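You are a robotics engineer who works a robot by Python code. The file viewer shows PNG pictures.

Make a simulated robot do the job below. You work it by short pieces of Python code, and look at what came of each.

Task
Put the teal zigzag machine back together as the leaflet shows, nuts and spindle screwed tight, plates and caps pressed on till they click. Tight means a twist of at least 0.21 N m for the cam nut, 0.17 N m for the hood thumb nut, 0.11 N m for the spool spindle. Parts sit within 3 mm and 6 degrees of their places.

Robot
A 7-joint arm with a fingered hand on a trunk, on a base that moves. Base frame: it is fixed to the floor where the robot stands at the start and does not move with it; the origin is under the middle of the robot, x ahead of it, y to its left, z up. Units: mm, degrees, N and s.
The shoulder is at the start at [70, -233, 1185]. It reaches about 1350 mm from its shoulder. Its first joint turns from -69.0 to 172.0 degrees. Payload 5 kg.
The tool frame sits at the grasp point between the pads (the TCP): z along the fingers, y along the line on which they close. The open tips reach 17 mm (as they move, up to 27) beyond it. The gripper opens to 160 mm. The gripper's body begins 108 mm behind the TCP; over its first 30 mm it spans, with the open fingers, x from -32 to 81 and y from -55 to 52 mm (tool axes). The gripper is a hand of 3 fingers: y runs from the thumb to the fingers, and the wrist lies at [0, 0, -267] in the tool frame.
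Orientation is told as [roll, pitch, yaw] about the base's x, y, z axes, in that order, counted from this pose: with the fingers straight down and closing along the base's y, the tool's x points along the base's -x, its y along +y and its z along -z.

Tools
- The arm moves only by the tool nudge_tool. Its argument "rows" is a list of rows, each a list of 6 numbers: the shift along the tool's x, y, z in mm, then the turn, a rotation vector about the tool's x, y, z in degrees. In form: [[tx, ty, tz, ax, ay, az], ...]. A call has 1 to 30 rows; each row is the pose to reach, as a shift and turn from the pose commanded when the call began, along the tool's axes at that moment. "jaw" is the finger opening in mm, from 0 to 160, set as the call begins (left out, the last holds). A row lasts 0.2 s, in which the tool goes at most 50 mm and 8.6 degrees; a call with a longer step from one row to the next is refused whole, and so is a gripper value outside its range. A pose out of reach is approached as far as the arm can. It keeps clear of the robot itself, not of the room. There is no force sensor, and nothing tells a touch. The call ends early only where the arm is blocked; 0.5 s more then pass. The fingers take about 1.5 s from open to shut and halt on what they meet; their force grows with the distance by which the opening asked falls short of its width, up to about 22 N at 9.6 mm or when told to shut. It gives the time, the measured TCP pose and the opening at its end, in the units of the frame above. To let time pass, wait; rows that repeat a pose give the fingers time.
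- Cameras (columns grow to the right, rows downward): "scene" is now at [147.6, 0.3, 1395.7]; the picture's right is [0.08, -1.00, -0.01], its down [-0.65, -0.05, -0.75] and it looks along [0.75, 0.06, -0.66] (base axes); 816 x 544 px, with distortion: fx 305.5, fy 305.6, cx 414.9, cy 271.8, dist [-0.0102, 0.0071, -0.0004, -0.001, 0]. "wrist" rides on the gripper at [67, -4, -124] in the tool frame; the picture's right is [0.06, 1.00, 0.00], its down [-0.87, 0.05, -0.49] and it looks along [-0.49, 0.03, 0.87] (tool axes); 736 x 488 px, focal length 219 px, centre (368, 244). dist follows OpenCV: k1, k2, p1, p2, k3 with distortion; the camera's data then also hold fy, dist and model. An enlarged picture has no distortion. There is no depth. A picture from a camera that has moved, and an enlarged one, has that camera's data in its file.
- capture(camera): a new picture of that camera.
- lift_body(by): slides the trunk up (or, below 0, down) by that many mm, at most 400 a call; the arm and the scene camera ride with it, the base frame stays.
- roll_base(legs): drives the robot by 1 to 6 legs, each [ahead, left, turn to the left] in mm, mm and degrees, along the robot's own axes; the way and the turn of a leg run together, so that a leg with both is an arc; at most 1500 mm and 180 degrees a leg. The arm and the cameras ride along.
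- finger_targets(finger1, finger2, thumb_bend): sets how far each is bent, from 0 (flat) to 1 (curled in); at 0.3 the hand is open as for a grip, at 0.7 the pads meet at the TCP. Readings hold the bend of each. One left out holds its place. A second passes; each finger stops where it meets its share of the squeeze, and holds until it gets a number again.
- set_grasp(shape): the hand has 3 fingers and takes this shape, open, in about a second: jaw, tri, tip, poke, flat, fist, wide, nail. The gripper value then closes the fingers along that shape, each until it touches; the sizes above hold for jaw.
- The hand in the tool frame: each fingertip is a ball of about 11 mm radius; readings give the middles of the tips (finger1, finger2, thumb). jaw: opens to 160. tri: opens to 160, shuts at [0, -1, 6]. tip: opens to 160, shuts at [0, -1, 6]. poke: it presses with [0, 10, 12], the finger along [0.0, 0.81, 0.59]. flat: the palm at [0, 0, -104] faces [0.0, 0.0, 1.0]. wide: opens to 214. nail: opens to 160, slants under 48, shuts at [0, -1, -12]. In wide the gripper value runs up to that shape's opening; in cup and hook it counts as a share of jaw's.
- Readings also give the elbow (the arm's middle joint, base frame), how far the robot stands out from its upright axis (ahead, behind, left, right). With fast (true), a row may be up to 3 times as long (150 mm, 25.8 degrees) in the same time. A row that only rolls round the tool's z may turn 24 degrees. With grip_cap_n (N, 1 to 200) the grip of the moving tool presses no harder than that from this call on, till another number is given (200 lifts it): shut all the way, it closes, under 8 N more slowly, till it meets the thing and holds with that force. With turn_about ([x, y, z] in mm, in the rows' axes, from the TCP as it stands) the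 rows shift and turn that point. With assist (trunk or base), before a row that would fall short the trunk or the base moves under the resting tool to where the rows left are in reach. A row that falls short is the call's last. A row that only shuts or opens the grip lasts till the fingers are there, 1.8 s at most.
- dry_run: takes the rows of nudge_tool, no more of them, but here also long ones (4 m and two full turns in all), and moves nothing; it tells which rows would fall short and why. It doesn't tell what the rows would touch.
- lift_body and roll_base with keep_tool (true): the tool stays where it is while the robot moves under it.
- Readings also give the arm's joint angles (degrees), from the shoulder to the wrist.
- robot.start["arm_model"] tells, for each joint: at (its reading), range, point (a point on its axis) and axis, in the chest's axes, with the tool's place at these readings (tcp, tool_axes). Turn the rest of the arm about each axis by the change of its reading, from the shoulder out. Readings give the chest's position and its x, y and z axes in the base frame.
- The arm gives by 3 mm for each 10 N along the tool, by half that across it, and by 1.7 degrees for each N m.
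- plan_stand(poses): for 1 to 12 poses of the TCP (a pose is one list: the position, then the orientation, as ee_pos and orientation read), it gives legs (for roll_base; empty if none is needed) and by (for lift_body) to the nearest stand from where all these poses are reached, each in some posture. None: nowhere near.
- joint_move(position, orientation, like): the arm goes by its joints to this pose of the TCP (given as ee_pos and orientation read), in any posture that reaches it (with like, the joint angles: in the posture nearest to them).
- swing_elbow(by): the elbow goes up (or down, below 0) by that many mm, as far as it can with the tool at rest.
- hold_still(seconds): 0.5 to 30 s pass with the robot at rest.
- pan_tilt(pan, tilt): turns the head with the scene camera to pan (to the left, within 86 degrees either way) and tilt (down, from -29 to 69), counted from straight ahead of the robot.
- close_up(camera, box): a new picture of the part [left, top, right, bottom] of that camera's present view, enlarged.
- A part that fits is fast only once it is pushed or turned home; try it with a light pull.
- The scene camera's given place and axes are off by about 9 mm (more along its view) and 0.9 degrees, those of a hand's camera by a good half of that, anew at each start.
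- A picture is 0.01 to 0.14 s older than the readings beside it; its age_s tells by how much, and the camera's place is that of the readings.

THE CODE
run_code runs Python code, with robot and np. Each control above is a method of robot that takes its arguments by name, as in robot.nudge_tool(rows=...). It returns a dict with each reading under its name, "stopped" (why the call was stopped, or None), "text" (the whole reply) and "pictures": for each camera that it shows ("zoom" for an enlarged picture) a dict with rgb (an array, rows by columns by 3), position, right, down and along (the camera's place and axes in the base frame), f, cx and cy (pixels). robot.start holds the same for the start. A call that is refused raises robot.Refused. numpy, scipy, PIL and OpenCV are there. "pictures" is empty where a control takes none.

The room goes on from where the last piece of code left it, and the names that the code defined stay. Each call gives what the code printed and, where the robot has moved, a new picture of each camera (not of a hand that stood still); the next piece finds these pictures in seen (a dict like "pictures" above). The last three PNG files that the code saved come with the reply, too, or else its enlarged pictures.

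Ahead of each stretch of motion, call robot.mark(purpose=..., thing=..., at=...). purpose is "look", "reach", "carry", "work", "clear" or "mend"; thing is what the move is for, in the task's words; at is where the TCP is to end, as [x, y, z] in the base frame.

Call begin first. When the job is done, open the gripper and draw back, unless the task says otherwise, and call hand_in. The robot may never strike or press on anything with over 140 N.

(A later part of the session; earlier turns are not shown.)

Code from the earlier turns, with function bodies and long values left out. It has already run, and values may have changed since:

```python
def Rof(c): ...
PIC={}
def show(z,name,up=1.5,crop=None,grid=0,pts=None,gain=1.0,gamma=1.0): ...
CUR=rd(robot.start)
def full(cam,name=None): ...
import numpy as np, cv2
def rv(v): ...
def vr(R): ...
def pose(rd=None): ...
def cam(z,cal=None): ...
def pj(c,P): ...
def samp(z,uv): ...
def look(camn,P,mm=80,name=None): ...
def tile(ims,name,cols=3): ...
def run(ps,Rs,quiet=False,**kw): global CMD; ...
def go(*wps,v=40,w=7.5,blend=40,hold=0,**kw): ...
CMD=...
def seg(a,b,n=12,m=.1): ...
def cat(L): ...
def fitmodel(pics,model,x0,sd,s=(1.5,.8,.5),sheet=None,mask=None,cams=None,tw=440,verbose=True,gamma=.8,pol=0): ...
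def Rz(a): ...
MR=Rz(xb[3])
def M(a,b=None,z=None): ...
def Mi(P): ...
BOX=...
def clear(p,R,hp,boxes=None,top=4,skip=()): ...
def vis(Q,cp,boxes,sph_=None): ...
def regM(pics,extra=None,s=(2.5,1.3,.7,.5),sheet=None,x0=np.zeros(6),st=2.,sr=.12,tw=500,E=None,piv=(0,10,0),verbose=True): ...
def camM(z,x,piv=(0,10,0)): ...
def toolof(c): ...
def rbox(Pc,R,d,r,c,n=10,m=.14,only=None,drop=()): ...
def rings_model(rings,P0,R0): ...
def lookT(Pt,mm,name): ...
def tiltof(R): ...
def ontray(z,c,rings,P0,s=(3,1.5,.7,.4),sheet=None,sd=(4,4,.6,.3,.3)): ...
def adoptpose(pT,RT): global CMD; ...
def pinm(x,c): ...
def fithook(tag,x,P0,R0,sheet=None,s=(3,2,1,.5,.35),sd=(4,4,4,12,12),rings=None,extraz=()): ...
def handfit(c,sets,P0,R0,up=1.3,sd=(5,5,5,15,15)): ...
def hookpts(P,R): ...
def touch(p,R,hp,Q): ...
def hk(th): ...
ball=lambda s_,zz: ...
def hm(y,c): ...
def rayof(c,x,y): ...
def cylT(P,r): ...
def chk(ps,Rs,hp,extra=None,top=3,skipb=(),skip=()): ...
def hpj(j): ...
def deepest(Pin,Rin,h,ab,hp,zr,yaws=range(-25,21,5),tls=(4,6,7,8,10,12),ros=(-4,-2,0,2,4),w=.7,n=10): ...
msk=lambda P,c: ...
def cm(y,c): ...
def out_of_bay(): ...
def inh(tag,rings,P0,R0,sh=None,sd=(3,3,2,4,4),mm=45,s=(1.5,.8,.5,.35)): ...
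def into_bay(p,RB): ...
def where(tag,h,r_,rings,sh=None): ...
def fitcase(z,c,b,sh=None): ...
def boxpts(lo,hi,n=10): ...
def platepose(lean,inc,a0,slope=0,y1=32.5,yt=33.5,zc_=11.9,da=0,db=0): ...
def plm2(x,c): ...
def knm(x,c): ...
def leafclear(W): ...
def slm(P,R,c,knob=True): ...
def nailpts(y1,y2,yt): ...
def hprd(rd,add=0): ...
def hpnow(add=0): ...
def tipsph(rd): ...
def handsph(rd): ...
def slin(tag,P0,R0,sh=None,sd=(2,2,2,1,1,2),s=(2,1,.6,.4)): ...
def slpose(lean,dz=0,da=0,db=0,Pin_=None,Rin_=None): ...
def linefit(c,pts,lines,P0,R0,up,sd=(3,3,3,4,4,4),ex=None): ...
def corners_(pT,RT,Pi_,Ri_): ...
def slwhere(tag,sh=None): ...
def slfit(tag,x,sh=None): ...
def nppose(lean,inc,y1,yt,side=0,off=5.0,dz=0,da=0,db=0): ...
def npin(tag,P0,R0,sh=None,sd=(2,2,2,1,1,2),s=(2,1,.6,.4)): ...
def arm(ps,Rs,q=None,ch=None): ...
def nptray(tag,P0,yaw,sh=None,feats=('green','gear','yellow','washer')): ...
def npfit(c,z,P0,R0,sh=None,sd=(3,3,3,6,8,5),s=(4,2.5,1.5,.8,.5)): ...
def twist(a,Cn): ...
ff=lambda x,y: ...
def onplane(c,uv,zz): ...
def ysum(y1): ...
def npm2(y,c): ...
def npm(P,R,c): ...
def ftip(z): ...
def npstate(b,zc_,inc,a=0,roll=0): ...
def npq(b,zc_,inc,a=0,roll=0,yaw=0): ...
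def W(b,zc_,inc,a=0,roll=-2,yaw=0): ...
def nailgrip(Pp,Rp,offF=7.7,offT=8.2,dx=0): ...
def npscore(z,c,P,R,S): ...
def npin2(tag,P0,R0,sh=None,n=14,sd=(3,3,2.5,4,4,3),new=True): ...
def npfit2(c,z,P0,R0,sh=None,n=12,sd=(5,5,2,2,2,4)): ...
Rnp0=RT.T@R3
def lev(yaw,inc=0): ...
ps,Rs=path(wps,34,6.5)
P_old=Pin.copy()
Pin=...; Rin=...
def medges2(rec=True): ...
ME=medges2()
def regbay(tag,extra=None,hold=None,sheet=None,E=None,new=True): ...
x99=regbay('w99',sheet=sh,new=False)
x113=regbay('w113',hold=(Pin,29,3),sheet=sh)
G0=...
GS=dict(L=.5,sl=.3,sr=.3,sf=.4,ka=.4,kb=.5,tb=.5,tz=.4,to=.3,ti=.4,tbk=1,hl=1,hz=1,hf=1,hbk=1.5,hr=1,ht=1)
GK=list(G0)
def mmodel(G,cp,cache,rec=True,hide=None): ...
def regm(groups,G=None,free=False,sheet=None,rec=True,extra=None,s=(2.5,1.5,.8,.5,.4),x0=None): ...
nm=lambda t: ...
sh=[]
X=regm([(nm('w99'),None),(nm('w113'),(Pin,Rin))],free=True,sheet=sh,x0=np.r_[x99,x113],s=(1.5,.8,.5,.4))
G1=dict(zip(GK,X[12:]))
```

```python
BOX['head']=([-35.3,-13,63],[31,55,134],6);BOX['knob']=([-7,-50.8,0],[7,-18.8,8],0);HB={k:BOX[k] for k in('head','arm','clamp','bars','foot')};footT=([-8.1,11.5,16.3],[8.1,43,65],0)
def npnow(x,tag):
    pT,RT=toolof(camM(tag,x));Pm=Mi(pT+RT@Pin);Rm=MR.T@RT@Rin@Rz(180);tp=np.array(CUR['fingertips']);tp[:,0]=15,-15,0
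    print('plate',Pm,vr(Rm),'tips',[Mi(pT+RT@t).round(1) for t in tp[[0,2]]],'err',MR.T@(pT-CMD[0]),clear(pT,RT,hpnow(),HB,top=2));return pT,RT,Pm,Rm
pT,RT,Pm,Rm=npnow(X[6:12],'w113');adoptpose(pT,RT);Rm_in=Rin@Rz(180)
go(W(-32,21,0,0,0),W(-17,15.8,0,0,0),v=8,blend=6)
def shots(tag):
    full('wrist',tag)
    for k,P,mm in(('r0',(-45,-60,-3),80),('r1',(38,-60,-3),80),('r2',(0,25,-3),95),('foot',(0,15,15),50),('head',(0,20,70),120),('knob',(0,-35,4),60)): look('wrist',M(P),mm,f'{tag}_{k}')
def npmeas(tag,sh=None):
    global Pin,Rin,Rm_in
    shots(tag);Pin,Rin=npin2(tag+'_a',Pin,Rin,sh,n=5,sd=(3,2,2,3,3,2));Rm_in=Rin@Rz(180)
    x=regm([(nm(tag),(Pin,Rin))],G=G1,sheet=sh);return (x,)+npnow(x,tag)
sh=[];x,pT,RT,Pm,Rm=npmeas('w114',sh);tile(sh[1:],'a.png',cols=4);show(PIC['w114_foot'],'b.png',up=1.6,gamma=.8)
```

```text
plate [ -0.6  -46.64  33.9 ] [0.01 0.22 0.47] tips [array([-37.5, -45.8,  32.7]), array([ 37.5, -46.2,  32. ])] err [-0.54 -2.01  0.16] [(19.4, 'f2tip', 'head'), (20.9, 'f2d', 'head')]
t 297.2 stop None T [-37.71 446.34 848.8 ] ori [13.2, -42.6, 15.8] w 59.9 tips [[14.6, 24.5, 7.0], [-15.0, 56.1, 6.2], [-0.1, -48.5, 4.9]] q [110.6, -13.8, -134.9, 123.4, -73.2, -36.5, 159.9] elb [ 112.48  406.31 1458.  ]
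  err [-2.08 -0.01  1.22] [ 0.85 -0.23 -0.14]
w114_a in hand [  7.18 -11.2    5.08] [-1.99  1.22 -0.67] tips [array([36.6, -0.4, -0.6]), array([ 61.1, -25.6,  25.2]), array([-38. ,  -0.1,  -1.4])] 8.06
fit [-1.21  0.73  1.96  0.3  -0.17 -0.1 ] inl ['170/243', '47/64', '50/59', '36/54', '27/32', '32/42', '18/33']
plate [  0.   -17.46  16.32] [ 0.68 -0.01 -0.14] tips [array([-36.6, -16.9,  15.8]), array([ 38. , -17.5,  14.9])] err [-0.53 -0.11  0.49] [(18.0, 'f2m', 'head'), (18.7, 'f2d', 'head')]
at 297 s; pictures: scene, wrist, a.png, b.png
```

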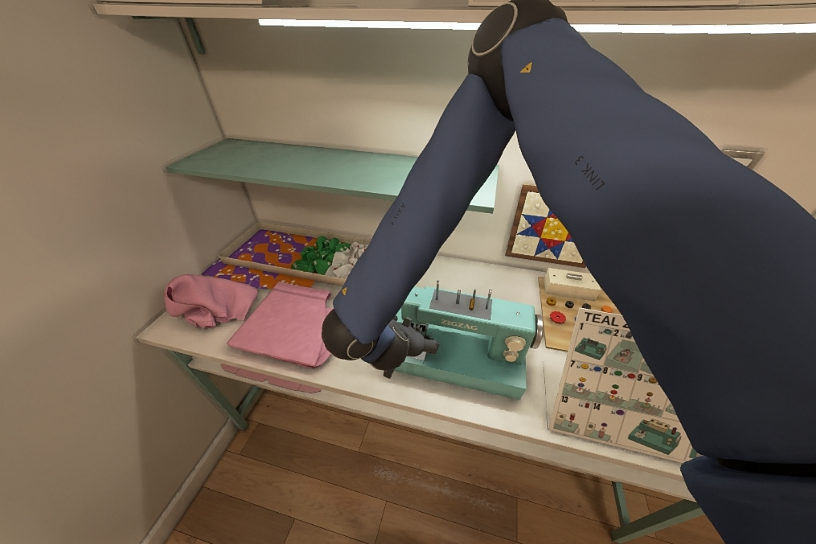

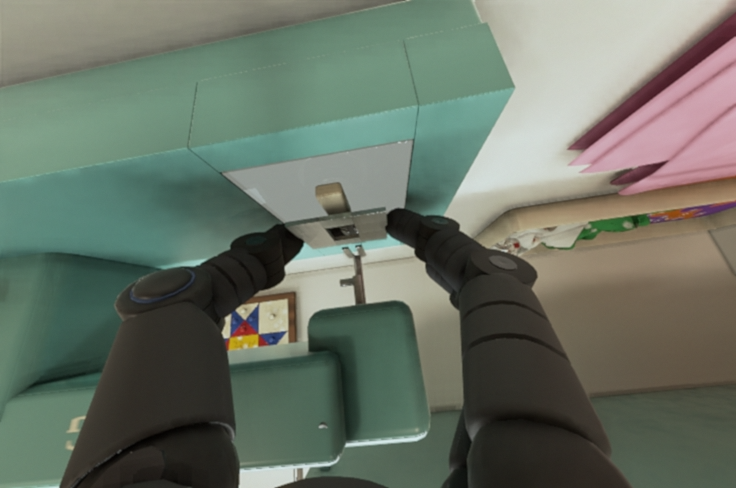

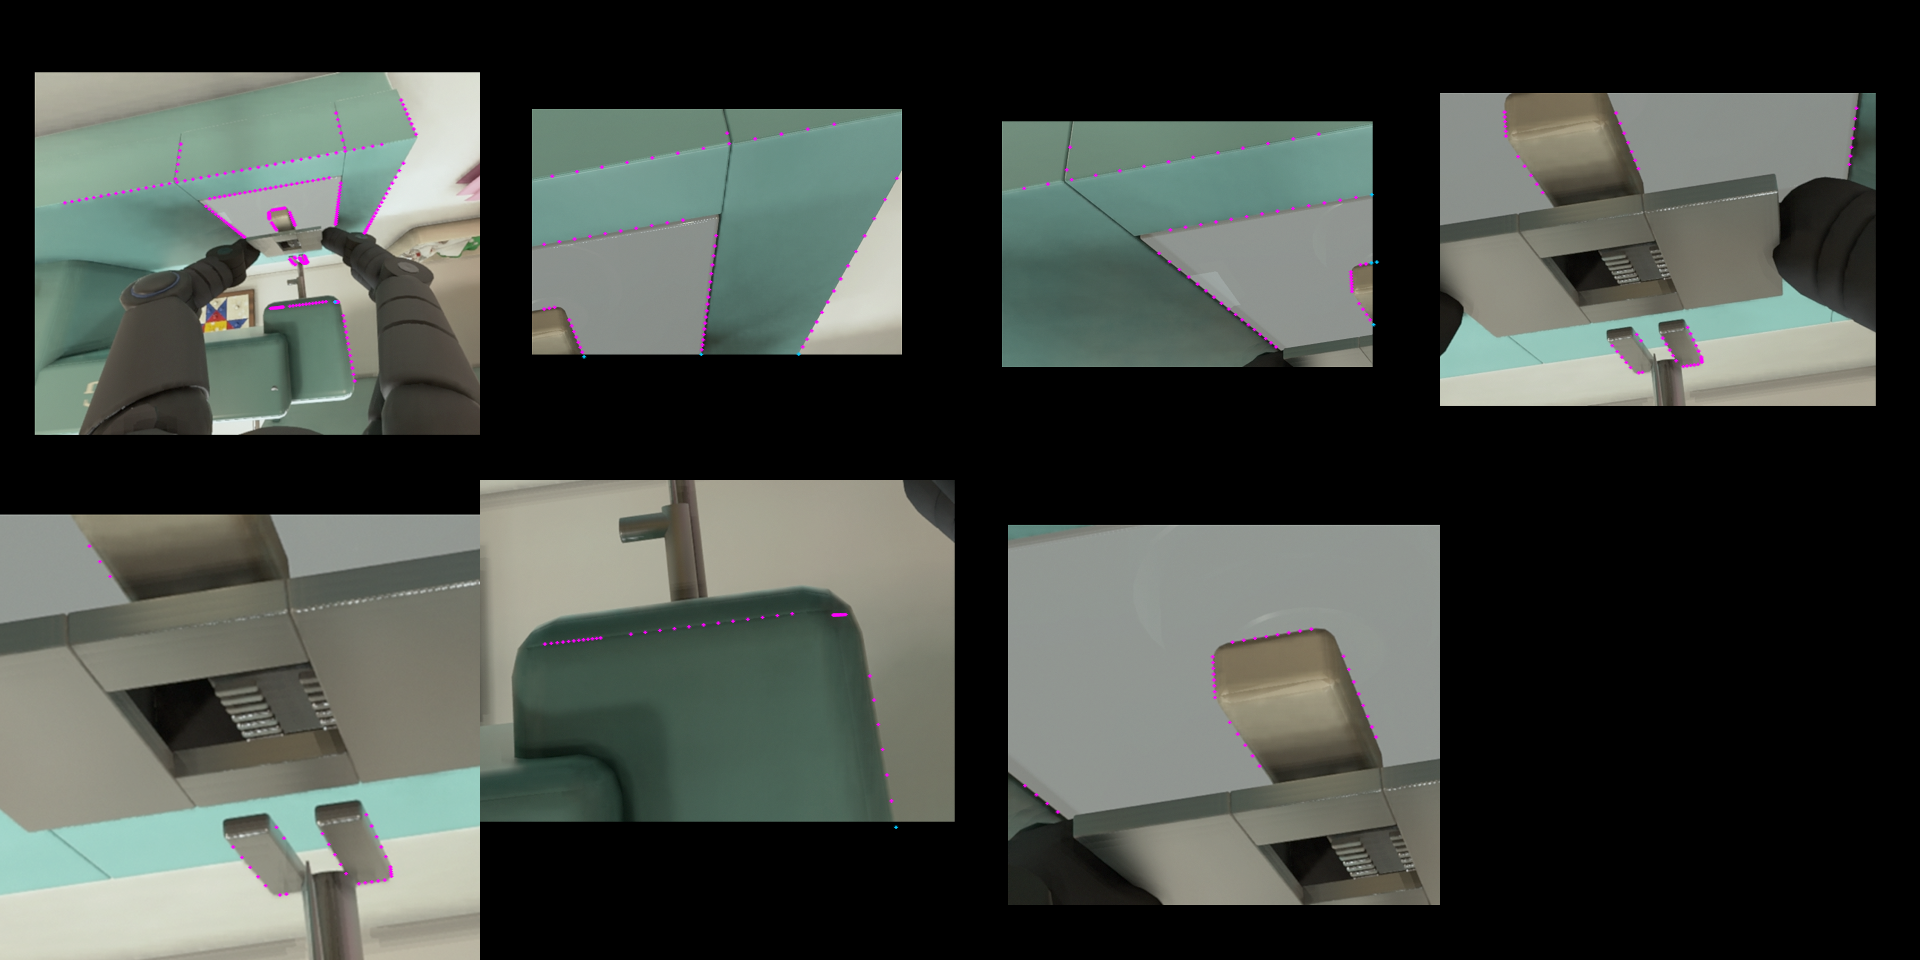

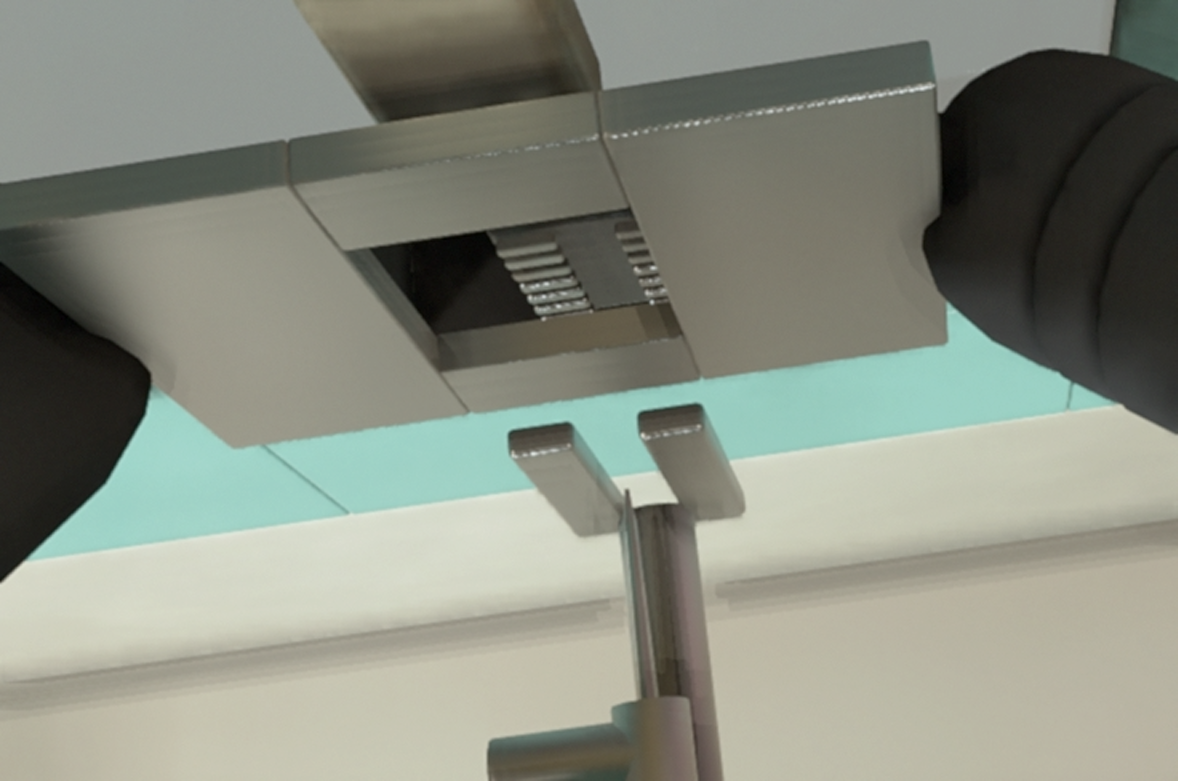

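```python
def onB(c,uv,b):
    d=MR.T@(Rof(c)@np.array([(uv[0]-c['cx'])/c['f'],(uv[1]-c['cy'])/c['f'],1]));o=Mi(c['position']);return o+d*(b-o[1])/d[1]
for tag,xx in(('w114',x),('w113',X[6:12]),('w99',X[:6])):
    c=camM(tag+'_head',xx);z=PIC[tag+'_head'];zz=np.linspace(52,75,93);o=[]
    for a in(-15,0+10,15):
        v=samp(z,pj(c,M(np.c_[np.full(93,a),np.full(93,-7.),zz]))).sum(1);o.append(zz[np.nanargmax(np.abs(np.gradient(v)))])
    print(tag,Mi(c['position']),o)
c=camM('w114_foot',x);print('needle',onB(c,(627/1.6,490/1.6),23.3),'toe',onB(c,(540/1.6,425/1.6),11.8),onB(c,(670/1.6,405/1.6),11.8))
c=camM('w99_foot',X[:6]);print('needle',onB(c,(585/1.6,387/1.6),23.3),'toe',onB(c,(522/1.6,328/1.6),11.8))
```

```text
w114 [ -23.34 -147.07   65.92] [np.float64(60.75), np.float64(60.75), np.float64(60.75)]
w113 [ -21.91 -176.5    84.61] [np.float64(61.5), np.float64(61.5), np.float64(61.5)]
w99 [ -25.3  -187.21  117.44] [np.float64(62.25), np.float64(62.25), np.float64(62.25)]
needle [ 0.22 23.3  19.37] toe [ 5.06 11.8  16.15] [-5.51 11.8  16.07]
needle [ 0.11 23.3  18.99] toe [ 4.92 11.8  16.46]
at 297 s; pictures: none, as the robot has not moved
```

```python
z=look('wrist',M((25,-20,85)),90,'w114_arm');c=camM('w114_arm',x);zz=np.linspace(70,95,101)
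for a in(20,25,28):
    v=samp(z,pj(c,M(np.c_[np.full(101,a),np.full(101,-18.),zz]))).sum(1);g_=np.abs(np.gradient(v));print(a,zz[np.nanargmax(g_)])
show(z,'a.png',up=1.5,gamma=.8,pts=[pj(c,M(np.array([[a,-18,86.] for a in range(14,60,3)]))),pj(c,M(np.array([[9,-18,t] for t in range(90,130,3)])))])
BOX['head']=([-35.3,-13,60.5],[31,55,134],6);HB={k:BOX[k] for k in('head','arm','clamp','bars','foot')};footT=([-8.1,11.5,16.1],[8.1,42.6,65],0)
hpP=hpnow();S_,L_=hpP
for st in[(-8,14.6,0,0),(5,14.5,1,0),(14,14.3,3,0),(23,14,3,0),(23,14,5,0),(23,13.6,7,0),(23,13.6,9,0)]:
    s=npq(*st,0);print(st,{k:np.round(v,1) for k,v in s.items() if k not in'pR'},clear(s['p'],s['R'],hpP,HB,top=3))
```

```text
20 83.5
25 83.0
28 84.5
(-8, 14.6, 0, 0) {'foot': np.float64(1.5), 'knob': np.float64(3.6), 'low': np.float64(11.6), 'hand': np.float64(17.0), 'tip': array([14.8, 13.7])} [(17.0, 'f2m', 'head'), (18.5, 'f2d', 'head'), (18.8, 'f2p', 'head')]
(5, 14.5, 1, 0) {'foot': np.float64(1.2), 'knob': np.float64(3.4), 'low': np.float64(11.1), 'hand': np.float64(12.4), 'tip': array([14.7, 13.5])} [(12.4, 'f2p', 'head'), (16.2, 'thm', 'head'), (16.3, 'f2m', 'head')]
(14, 14.3, 3, 0) {'foot': np.float64(0.6), 'knob': np.float64(10.7), 'low': np.float64(10.1), 'hand': np.float64(9.1), 'tip': array([14.5, 13.3])} [(9.1, 'f2p', 'head'), (12.6, 'thp', 'arm'), (13.0, 'thm', 'head')]
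(23, 14, 3, 0) {'foot': np.float64(1.1), 'knob': np.float64(19.6), 'low': np.float64(9.8), 'hand': np.float64(4.2), 'tip': array([14.2, 13. ])} [(4.2, 'f2p', 'head'), (5.9, 'thp', 'arm'), (9.2, 'thm', 'head')]
(23, 14, 5, 0) {'foot': np.float64(0.4), 'knob': np.float64(19.7), 'low': np.float64(9.1), 'hand': np.float64(6.0), 'tip': array([14.2, 13. ])} [(6.0, 'f2p', 'head'), (8.9, 'thp', 'arm'), (10.5, 'thm', 'head')]
(23, 13.6, 7, 0) {'foot': np.float64(0.1), 'knob': np.float64(19.7), 'low': np.float64(7.9), 'hand': np.float64(7.4), 'tip': array([13.8, 12.6])} [(7.4, 'f2p', 'head'), (12.0, 'thm', 'head'), (12.1, 'thp', 'arm')]
(23, 13.6, 9, 0) {'foot': np.float64(-0.3), 'knob': np.float64(19.7), 'low': np.float64(7.1), 'hand': np.float64(8.8), 'tip': array([13.8, 12.6])} [(8.8, 'f2p', 'head'), (13.4, 'thm', 'head'), (14.3, 'thp', 'head')]
at 297 s; pictures: a.png
```

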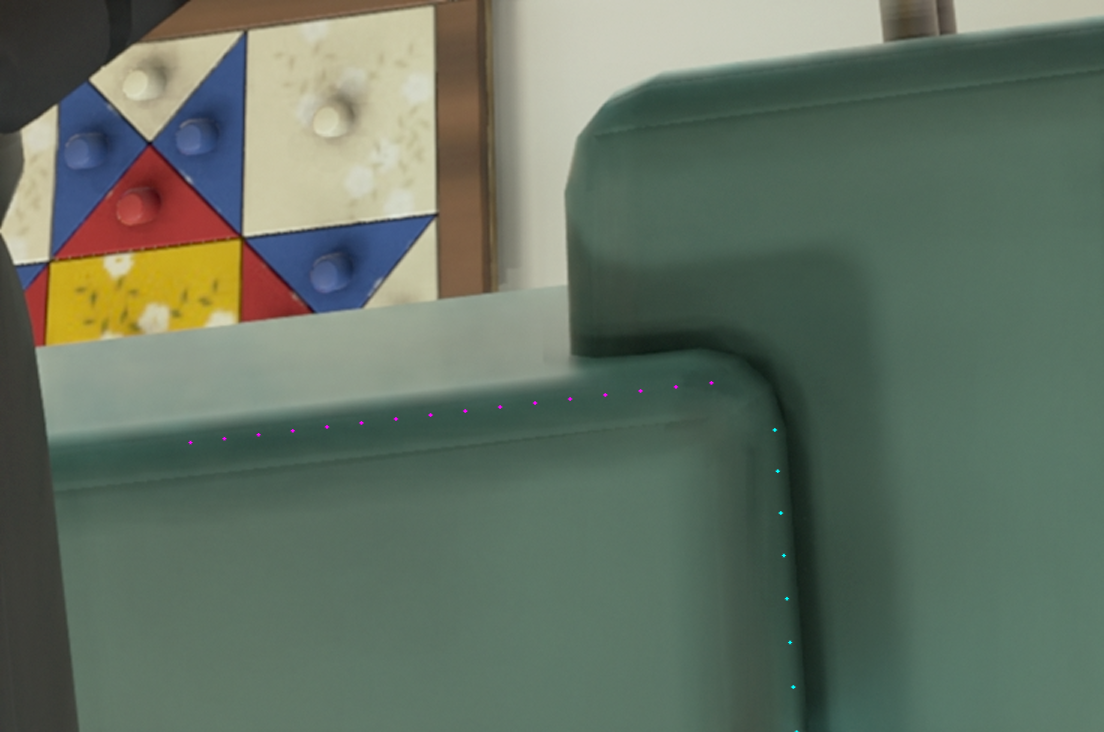

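```python
BOX['arm']=([9,-23.2,83],[290,65.5,134],5);HB['arm']=BOX['arm']
adoptpose(pT,RT)
go(W(-15.5,14.3,0,0,0),W(-10,14.3,0,0,0),v=3.5,blend=1)
sh=[];x,pT,RT,Pm,Rm=npmeas('w115',sh);show(PIC['w115_foot'],'b.png',up=1.6,gamma=.8);print(CUR['fingertips'])
```

```text
t 298.3 stop None T [-37.83 453.22 848.7 ] ori [12.7, -42.1, 15.9] w 60.1 tips [[15.2, 22.7, 8.1], [-15.0, 56.1, 6.2], [0.3, -49.8, 5.0]] q [110.6, -12.6, -134.6, 122.5, -72.1, -35.9, 157.5] elb [ 121.08  410.76 1458.9 ]
  err [-1.53 -0.58  2.69] [ 0.51 -0.38 -0.43]
w115_a in hand [  7.16 -12.02   5.15] [-2.3   0.93 -0.32] tips [array([35.7, -1.2, -1.7]), array([ 61.8, -26.2,  24.9]), array([-38.4,   0.2,  -1.3])] 8.01
fit [-0.21  1.39  0.01  0.25 -0.16 -0.14] inl ['165/246', '47/61', '51/57', '19/48', '13/30', '29/39', '26/39']
plate [ -0.08 -10.07  15.97] [0.5  0.06 0.01] tips [array([-35.7,  -8.9,  14.3]), array([ 38.4, -10.3,  14.6])] err [-0.91  0.01  1.81] [(18.3, 'f2m', 'head'), (19.3, 'f2d', 'head')]
[[15.2, 22.7, 8.1], [-15.0, 56.1, 6.2], [0.3, -49.8, 5.0]]
at 298 s; pictures: scene, wrist, b.png
```

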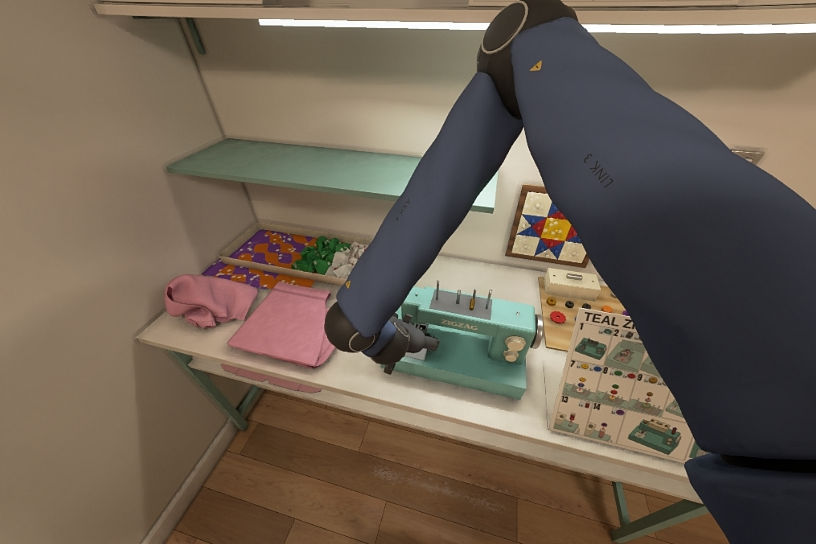

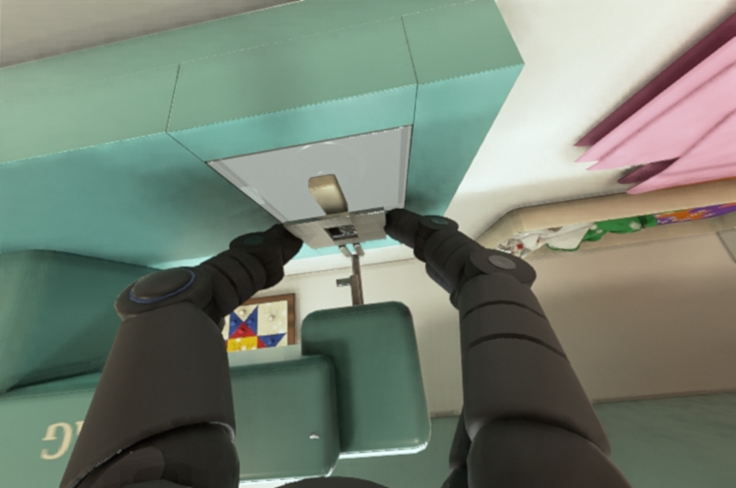

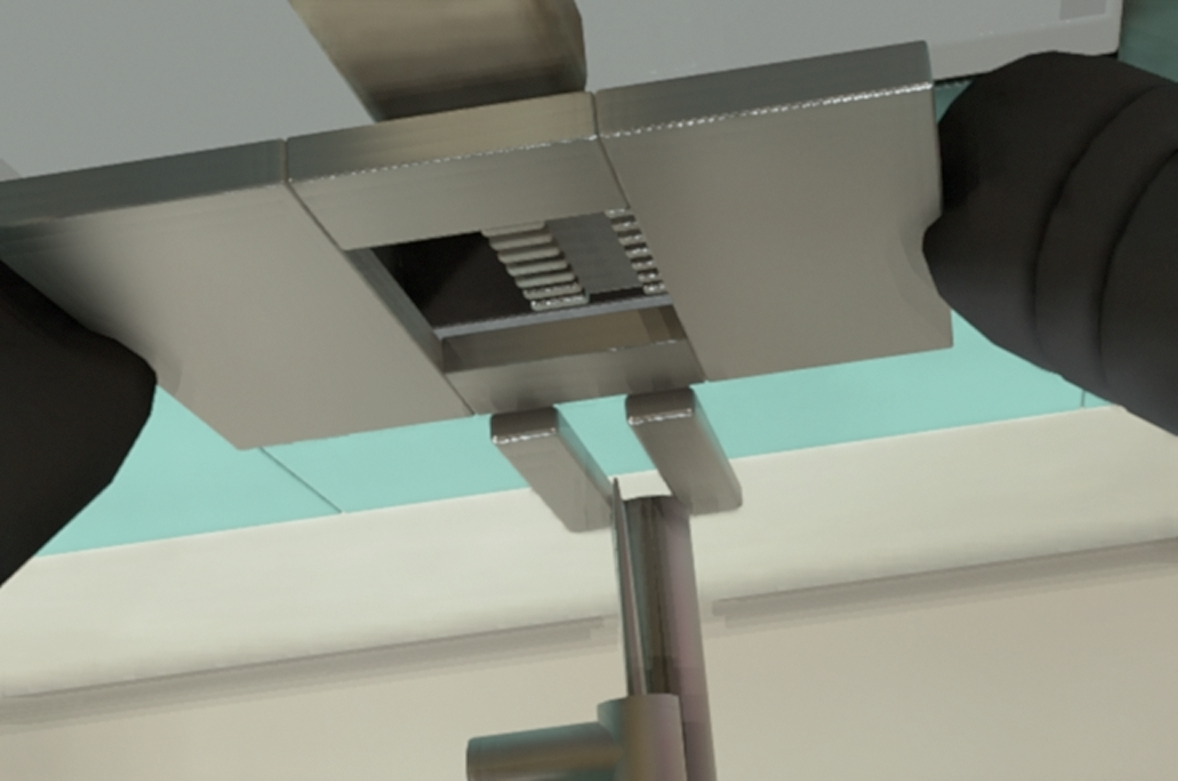

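```python
adoptpose(pT,RT);hpP=hpnow();S_,L_=hpP
for st in[(-10,15.4,-4,0),(3,15.4,-3,0),(9,15.4,-1,0),(14,15.4,1,0)]:
    s=npq(*st,0);print(st,{k:np.round(v,1) for k,v in s.items() if k not in'pR'})
go(W(-10,15.4,-4,0,0),W(2,15.4,-3.5,0,0),v=4,w=2.5,blend=1)
sh=[];x,pT,RT,Pm,Rm=npmeas('w116',sh);show(PIC['w116_foot'],'b.png',up=1.6,gamma=.8);print(CUR['fingertips'])
```

```text
(-10, 15.4, -4, 0) {'foot': np.float64(2.2), 'knob': np.float64(5.2), 'low': np.float64(10.8), 'hand': np.float64(17.6), 'tip': array([15.2, 14.7])}
(3, 15.4, -3, 0) {'foot': np.float64(1.3), 'knob': np.float64(5.5), 'low': np.float64(11.2), 'hand': np.float64(10.5), 'tip': array([15.2, 14.6])}
(9, 15.4, -1, 0) {'foot': np.float64(0.9), 'knob': np.float64(7.1), 'low': np.float64(12.0), 'hand': np.float64(8.4), 'tip': array([15.2, 14.6])}
(14, 15.4, 1, 0) {'foot': np.float64(0.3), 'knob': np.float64(11.1), 'low': np.float64(12.0), 'hand': np.float64(6.8), 'tip': array([15.2, 14.6])}
t 300.1 stop None T [-37.24 464.48 846.8 ] ori [10.6, -37.5, 16.6] w 60.2 tips [[14.9, 24.3, 7.7], [-15.0, 56.1, 6.2], [-0.4, -49.9, 4.4]] q [108.6, -6.0, -130.6, 120.7, -70.8, -33.3, 148.5] elb [ 178.81  439.7  1449.5 ]
  err [ 0.12 -2.1  -0.19] [-0.54 -0.39 -0.72]
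w116_a in hand [  7.28 -11.64   4.81] [-2.84  1.39 -0.99] tips [array([36.8, -1. , -1.1]), array([ 61.5, -26. ,  25. ]), array([-38.9,  -0.1,  -1.4])] 7.47
fit [-0.93  0.48  0.31  0.38 -0.55 -0.6 ] inl ['195/226', '28/42', '34/45', '38/62', '30/45', '0/9', '26/48']
plate [ 0.2  -1.37 16.31] [-3.98 -0.26 -0.9 ] tips [array([-36.6,   0.1,  15. ]), array([39.1, -2. , 15.1])] err [ 0.65 -2.9   0.63] [(11.1, 'f2p', 'head'), (12.0, 'thp', 'arm')]
[[14.9, 24.3, 7.7], [-15.0, 56.1, 6.2], [-0.4, -49.9, 4.4]]
at 300 s; pictures: scene, wrist, b.png
```

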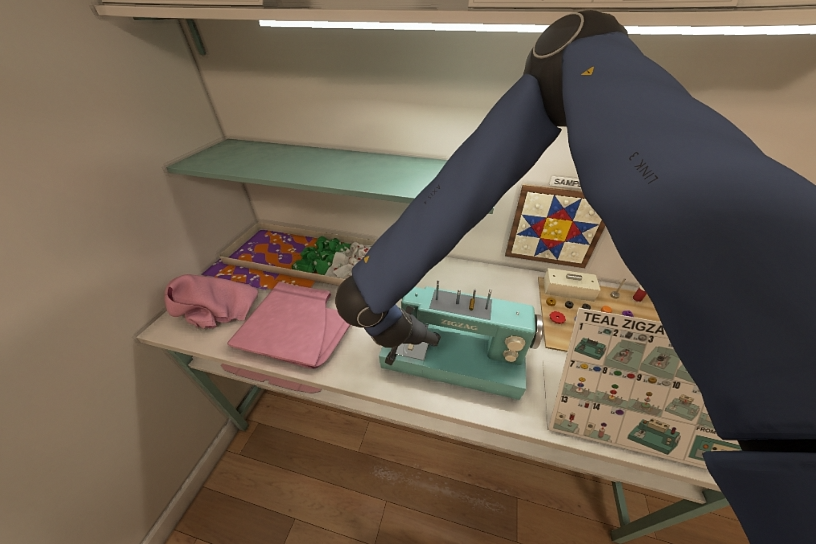

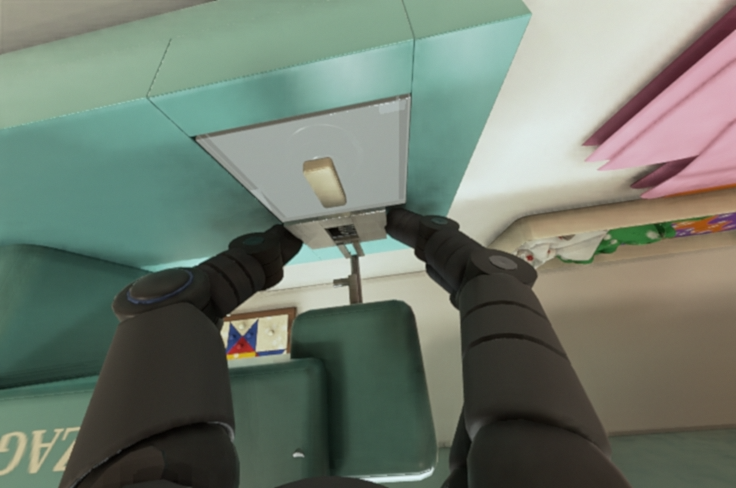

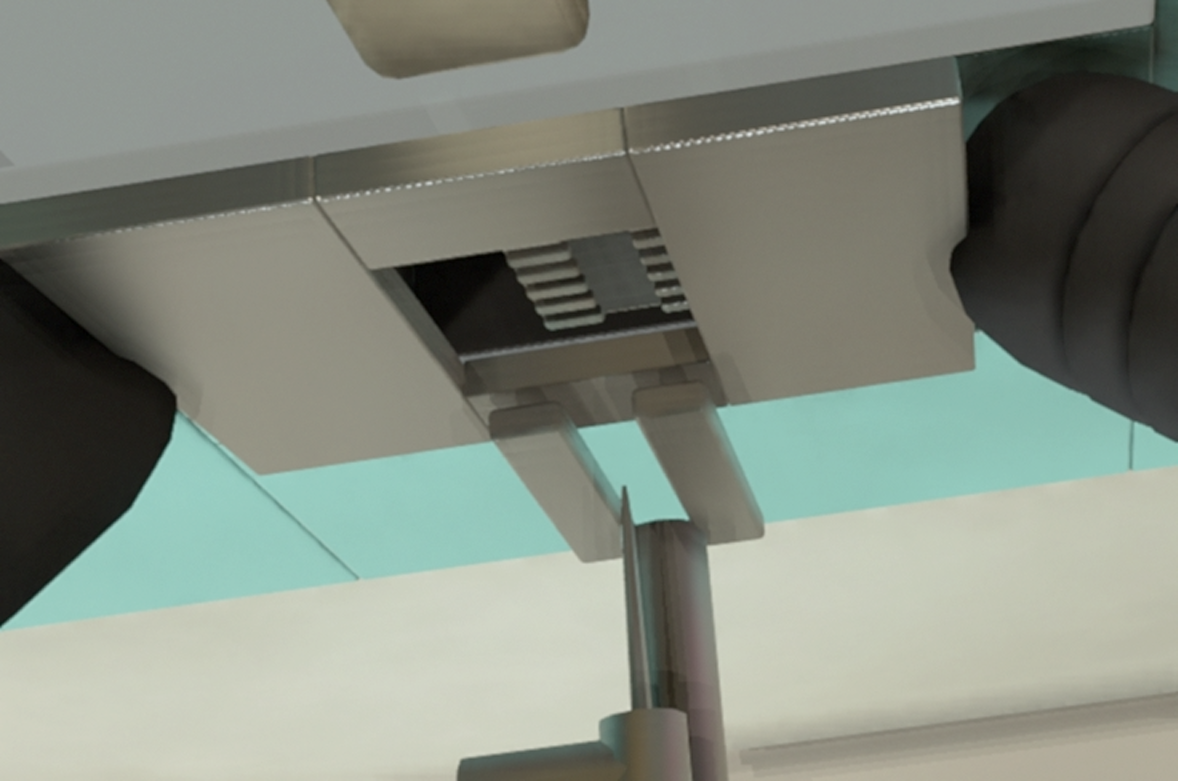

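```python
lag=MR.T@(pT-CMD[0]);ea=vr(RT@CMD[1].T);print(lag,ea)
CMD=(CMD[0],CMD[1])
go(W(4,16.6,-3,0,0),W(12,16.4,-.5,0,0),W(19,16.2,2.5,0,0),v=4,w=2,blend=1)
sh=[];x,pT,RT,Pm,Rm=npmeas('w117',sh);show(PIC['w117_foot'],'b.png',up=1.6,gamma=.8);print(CUR['fingertips']);tile(sh,'a.png',cols=4) if False else None
```

```text
[ 0.65 -2.9   0.63] [-1.02  0.22 -0.27]
t 301.8 stop None T [-34.99 482.83 847.9 ] ori [13.4, -43.1, 16.4] w 60.6 tips [[14.2, 22.0, 8.8], [-15.0, 56.1, 6.2], [-0.3, -51.9, 3.8]] q [108.0, -8.1, -133.3, 120.4, -73.4, -39.3, 151.8] elb [ 162.03  435.7  1436.  ]
  err [ 2.21  0.08 -0.08] [-0.03 -0.34  0.2 ]
w117_a in hand [ 10.2  -11.41   0.05] [-1.1   1.12  0.15] tips [array([33.8, -7.5, -3.9]), array([ 60.4, -31.8,  24. ]), array([-41.7,  -3.9,  -2.7])] 5.12
fit [-1.15  1.28  0.51  0.73 -0.68 -0.53] inl ['148/195', '39/52', '22/40', '24/42', '5/18', '21/30', '23/54']
plate [ 1.46 13.76 17.41] [0.02 0.7  1.84] tips [array([-32.6,  20.2,  13.9]), array([42.9, 19. , 14.3])] err [ 2.08  0.14 -0.25] [(2.3, 'f2p', 'head'), (2.4, 'thp', 'arm')]
[[14.2, 22.0, 8.8], [-15.0, 56.1, 6.2], [-0.3, -51.9, 3.8]]
at 302 s; pictures: scene, wrist, b.png
```

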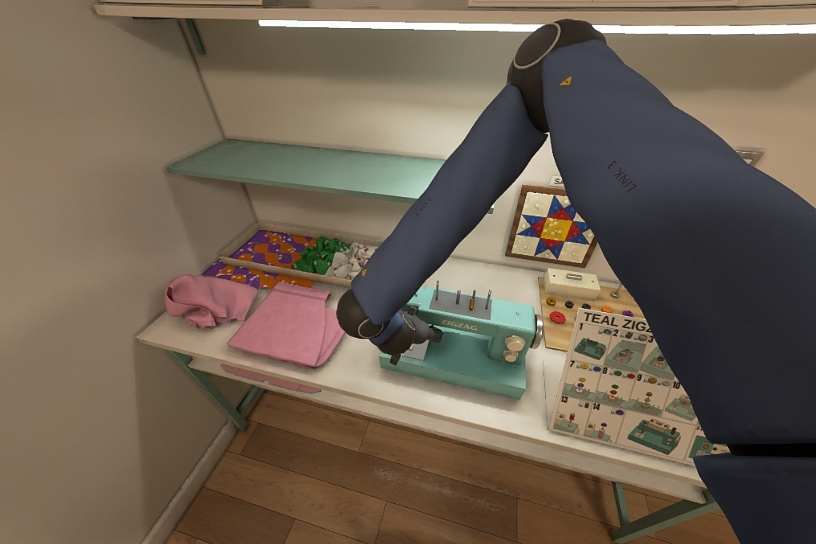

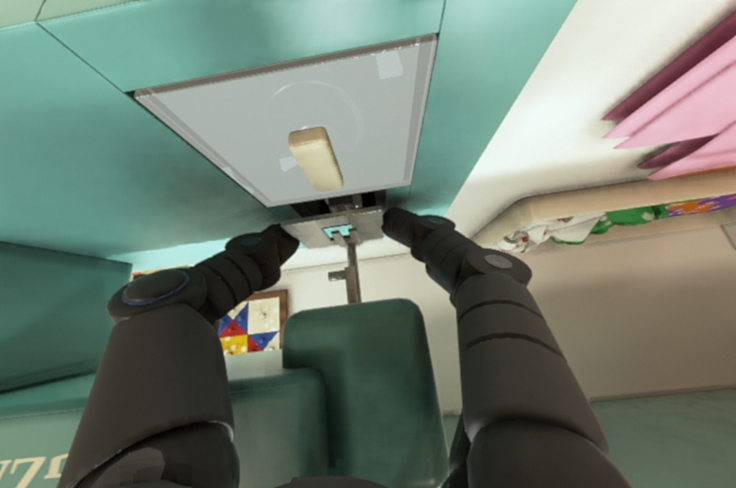

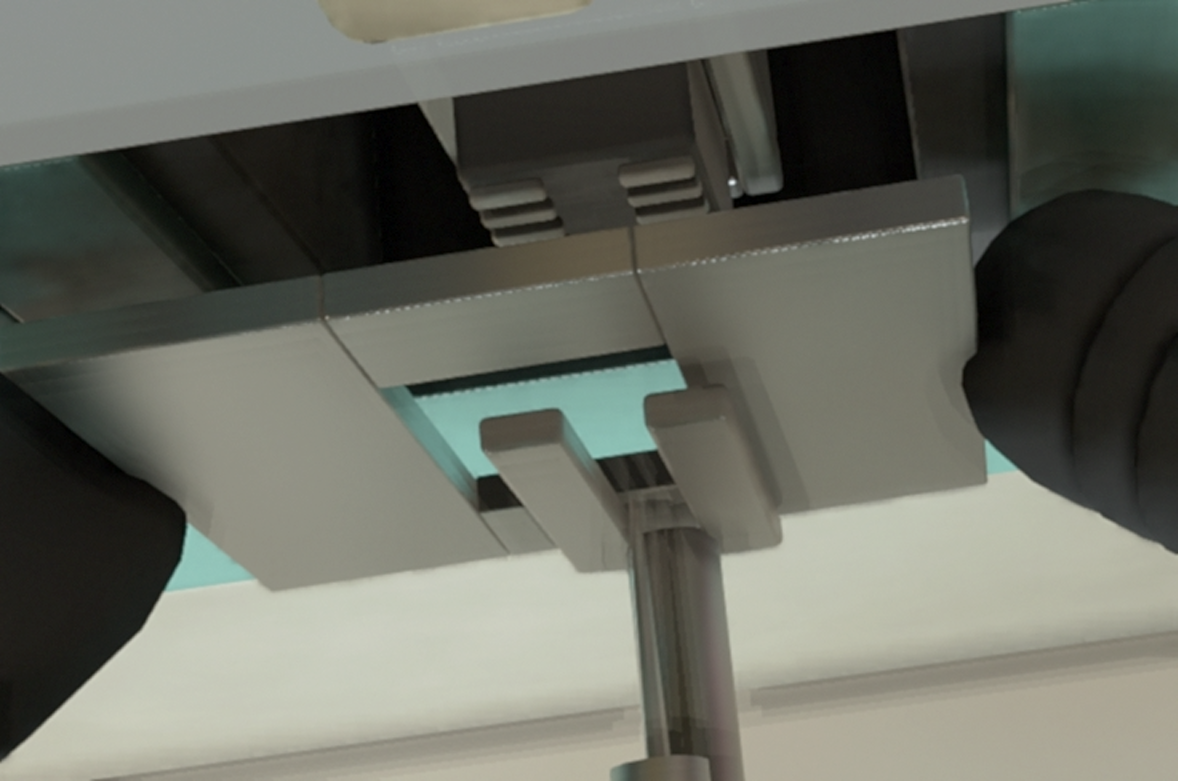

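```python
sh=[];x=regm([(nm('w117'),(RT.T@(M((3,19,16))-pT),RT.T@MR@Rz(180)))],G=G1,sheet=sh,x0=x,s=(1.5,.8,.5,.4));tile(sh,'a.png',cols=4)
c=camM('w117_foot',x)
pts=[((-28,-22.5,0),(967,217)),((-28,-22.5,-3),(964,178)),((-28,22.5,0),(987,483)),((28,22.5,0),(272,590)),((-9,-22.5,0),(636,272)),((-9,-22.5,-3),(632,227)),((9,-22.5,0),(324,318)),((9,-22.5,-3),(321,275)),((9,-12,0),(381,389)),((-9,-12,0),(664,347)),((9,12,0),(480,512)),((9,22.5,0),(509,553))]
P1,R1=linefit(c,pts,[],M((3,19,16)),MR.copy(),1.6,sd=(5,5,3,5,5,5));print(Mi(P1),vr(MR.T@R1))
pT,RT=toolof(c);print('in hand',RT.T@(P1-pT),vr(Rnp0.T@RT.T@R1@Rz(180)),MR.T@(pT-CMD[0]),vr(RT@CMD[1].T))
```

```text
fit [-0.91  1.37  0.42  0.74 -0.86 -0.75] inl ['151/211', '18/46', '20/40', '30/51', '16/27', '19/32', '32/61']
px [2, 5, -2, -4, 0, 0, 0, 0, 0, 1, -1, -1, 1, 3, 1, -1, -2, 0, 3, -1, -2, -1, 3, 1]
[ 3.96 19.55 15.1 ] [0.98 0.43 0.47]
in hand [  7.08 -13.84   5.69] [-2.08  1.57 -1.42] [ 1.88  0.03 -0.14] [-0.77  0.59  0.9 ]
at 302 s; pictures: a.png
```

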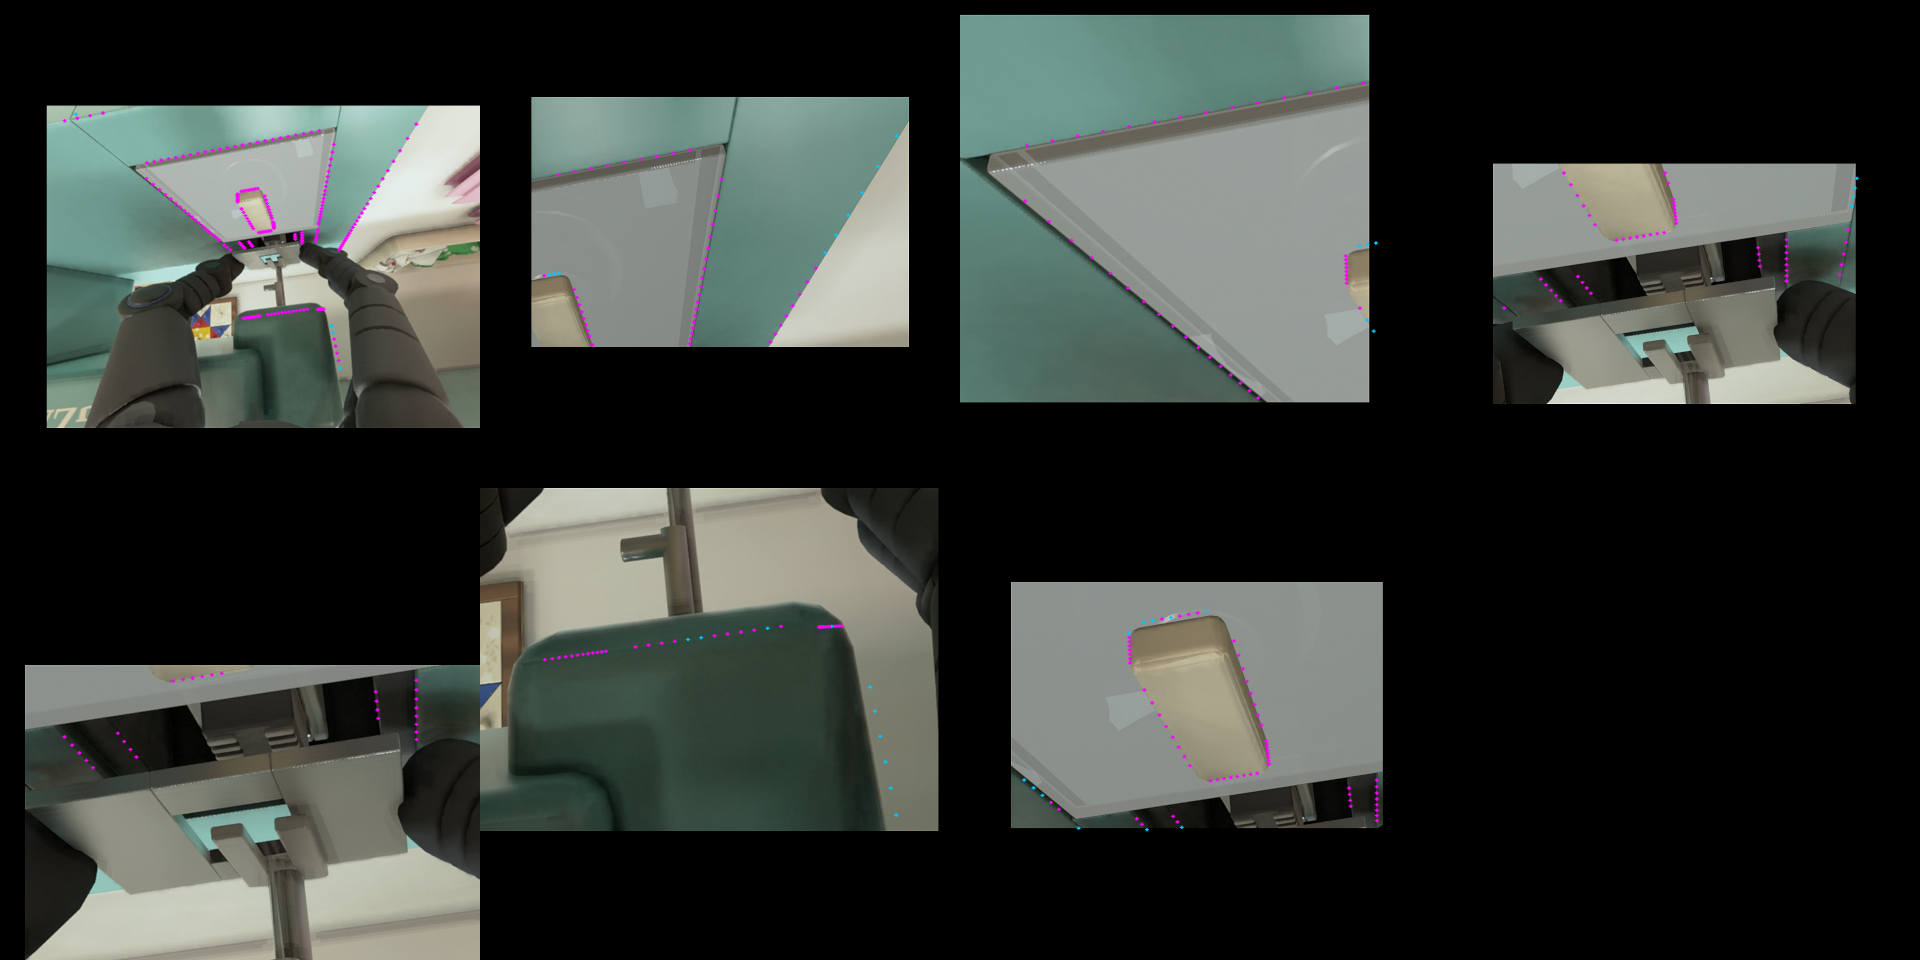

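```python
Pin,Rin=RT.T@(P1-pT),RT.T@R1@Rz(180);Rm_in=Rin@Rz(180)
def rel(dm,drot=(0,0,0),piv=None):
    "shift (machine axes) and turn about the point piv (table frame), from the command"
    Q=MR@rv(drot)@MR.T;piv=CMD[0] if piv is None else piv;return piv+Q@(CMD[0]-piv)+MR@np.array(dm,float),Q@CMD[1]
Pc=CMD[0]+CMD[1]@Pin
pe,Re=rel((-2.8,3.5,.7),(3,0,0),Pc);print(clear(pe,Re,hpnow(),HB,top=3))
go((pe,Re),v=2.5,w=1.5)
def npmach(tag,P0,R0,sh=None):
    shots(tag);x=regm([(nm(tag),(Pin,Rin))],G=G1,sheet=None,x0=XL[0],s=(2,1.2,.8,.5,.4));XL[0]=x
    z=look('wrist',M((0,23,12)),75,tag+'_p');c=camM(z,x);return x,z,c
XL=[x];x,z,c=npmach('w118',P1,R1);pT,RT=toolof(c);print(CUR['fingertips'],MR.T@(pT-CMD[0]))
show(z,'a.png',up=2,gamma=.8,pts=[pj(c,cat(npm(pT+RT@Pin,RT@Rin,dict(position=c['position'])))[0]),pj(c,M(ME[0]))])
```

```text
[(4.6, 'thp', 'arm'), (7.3, 'thm', 'head'), (8.2, 'f2p', 'head')]
t 302.7 stop None T [-38.3  486.62 847.8 ] ori [14.5, -46.0, 15.2] w 61.2 tips [[14.2, 22.0, 8.8], [-15.0, 56.1, 6.2], [-0.3, -51.9, 3.8]] q [107.5, -10.6, -134.5, 119.9, -76.4, -40.8, 156.2] elb [ 138.63  426.5  1431.6 ]
  err [ 1.76  1.01 -1.  ] [-0.03 -0.43 -0.24]
fit [-0.17  1.33  0.88  0.58 -0.46 -0.76] inl ['159/219', '69/82', '15/38', '50/80', '35/51', '15/26', '32/65']
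[[14.2, 22.0, 8.8], [-15.0, 56.1, 6.2], [-0.3, -51.9, 3.8]] [ 1.85  0.36 -0.89]
at 303 s; pictures: scene, wrist, a.png
```

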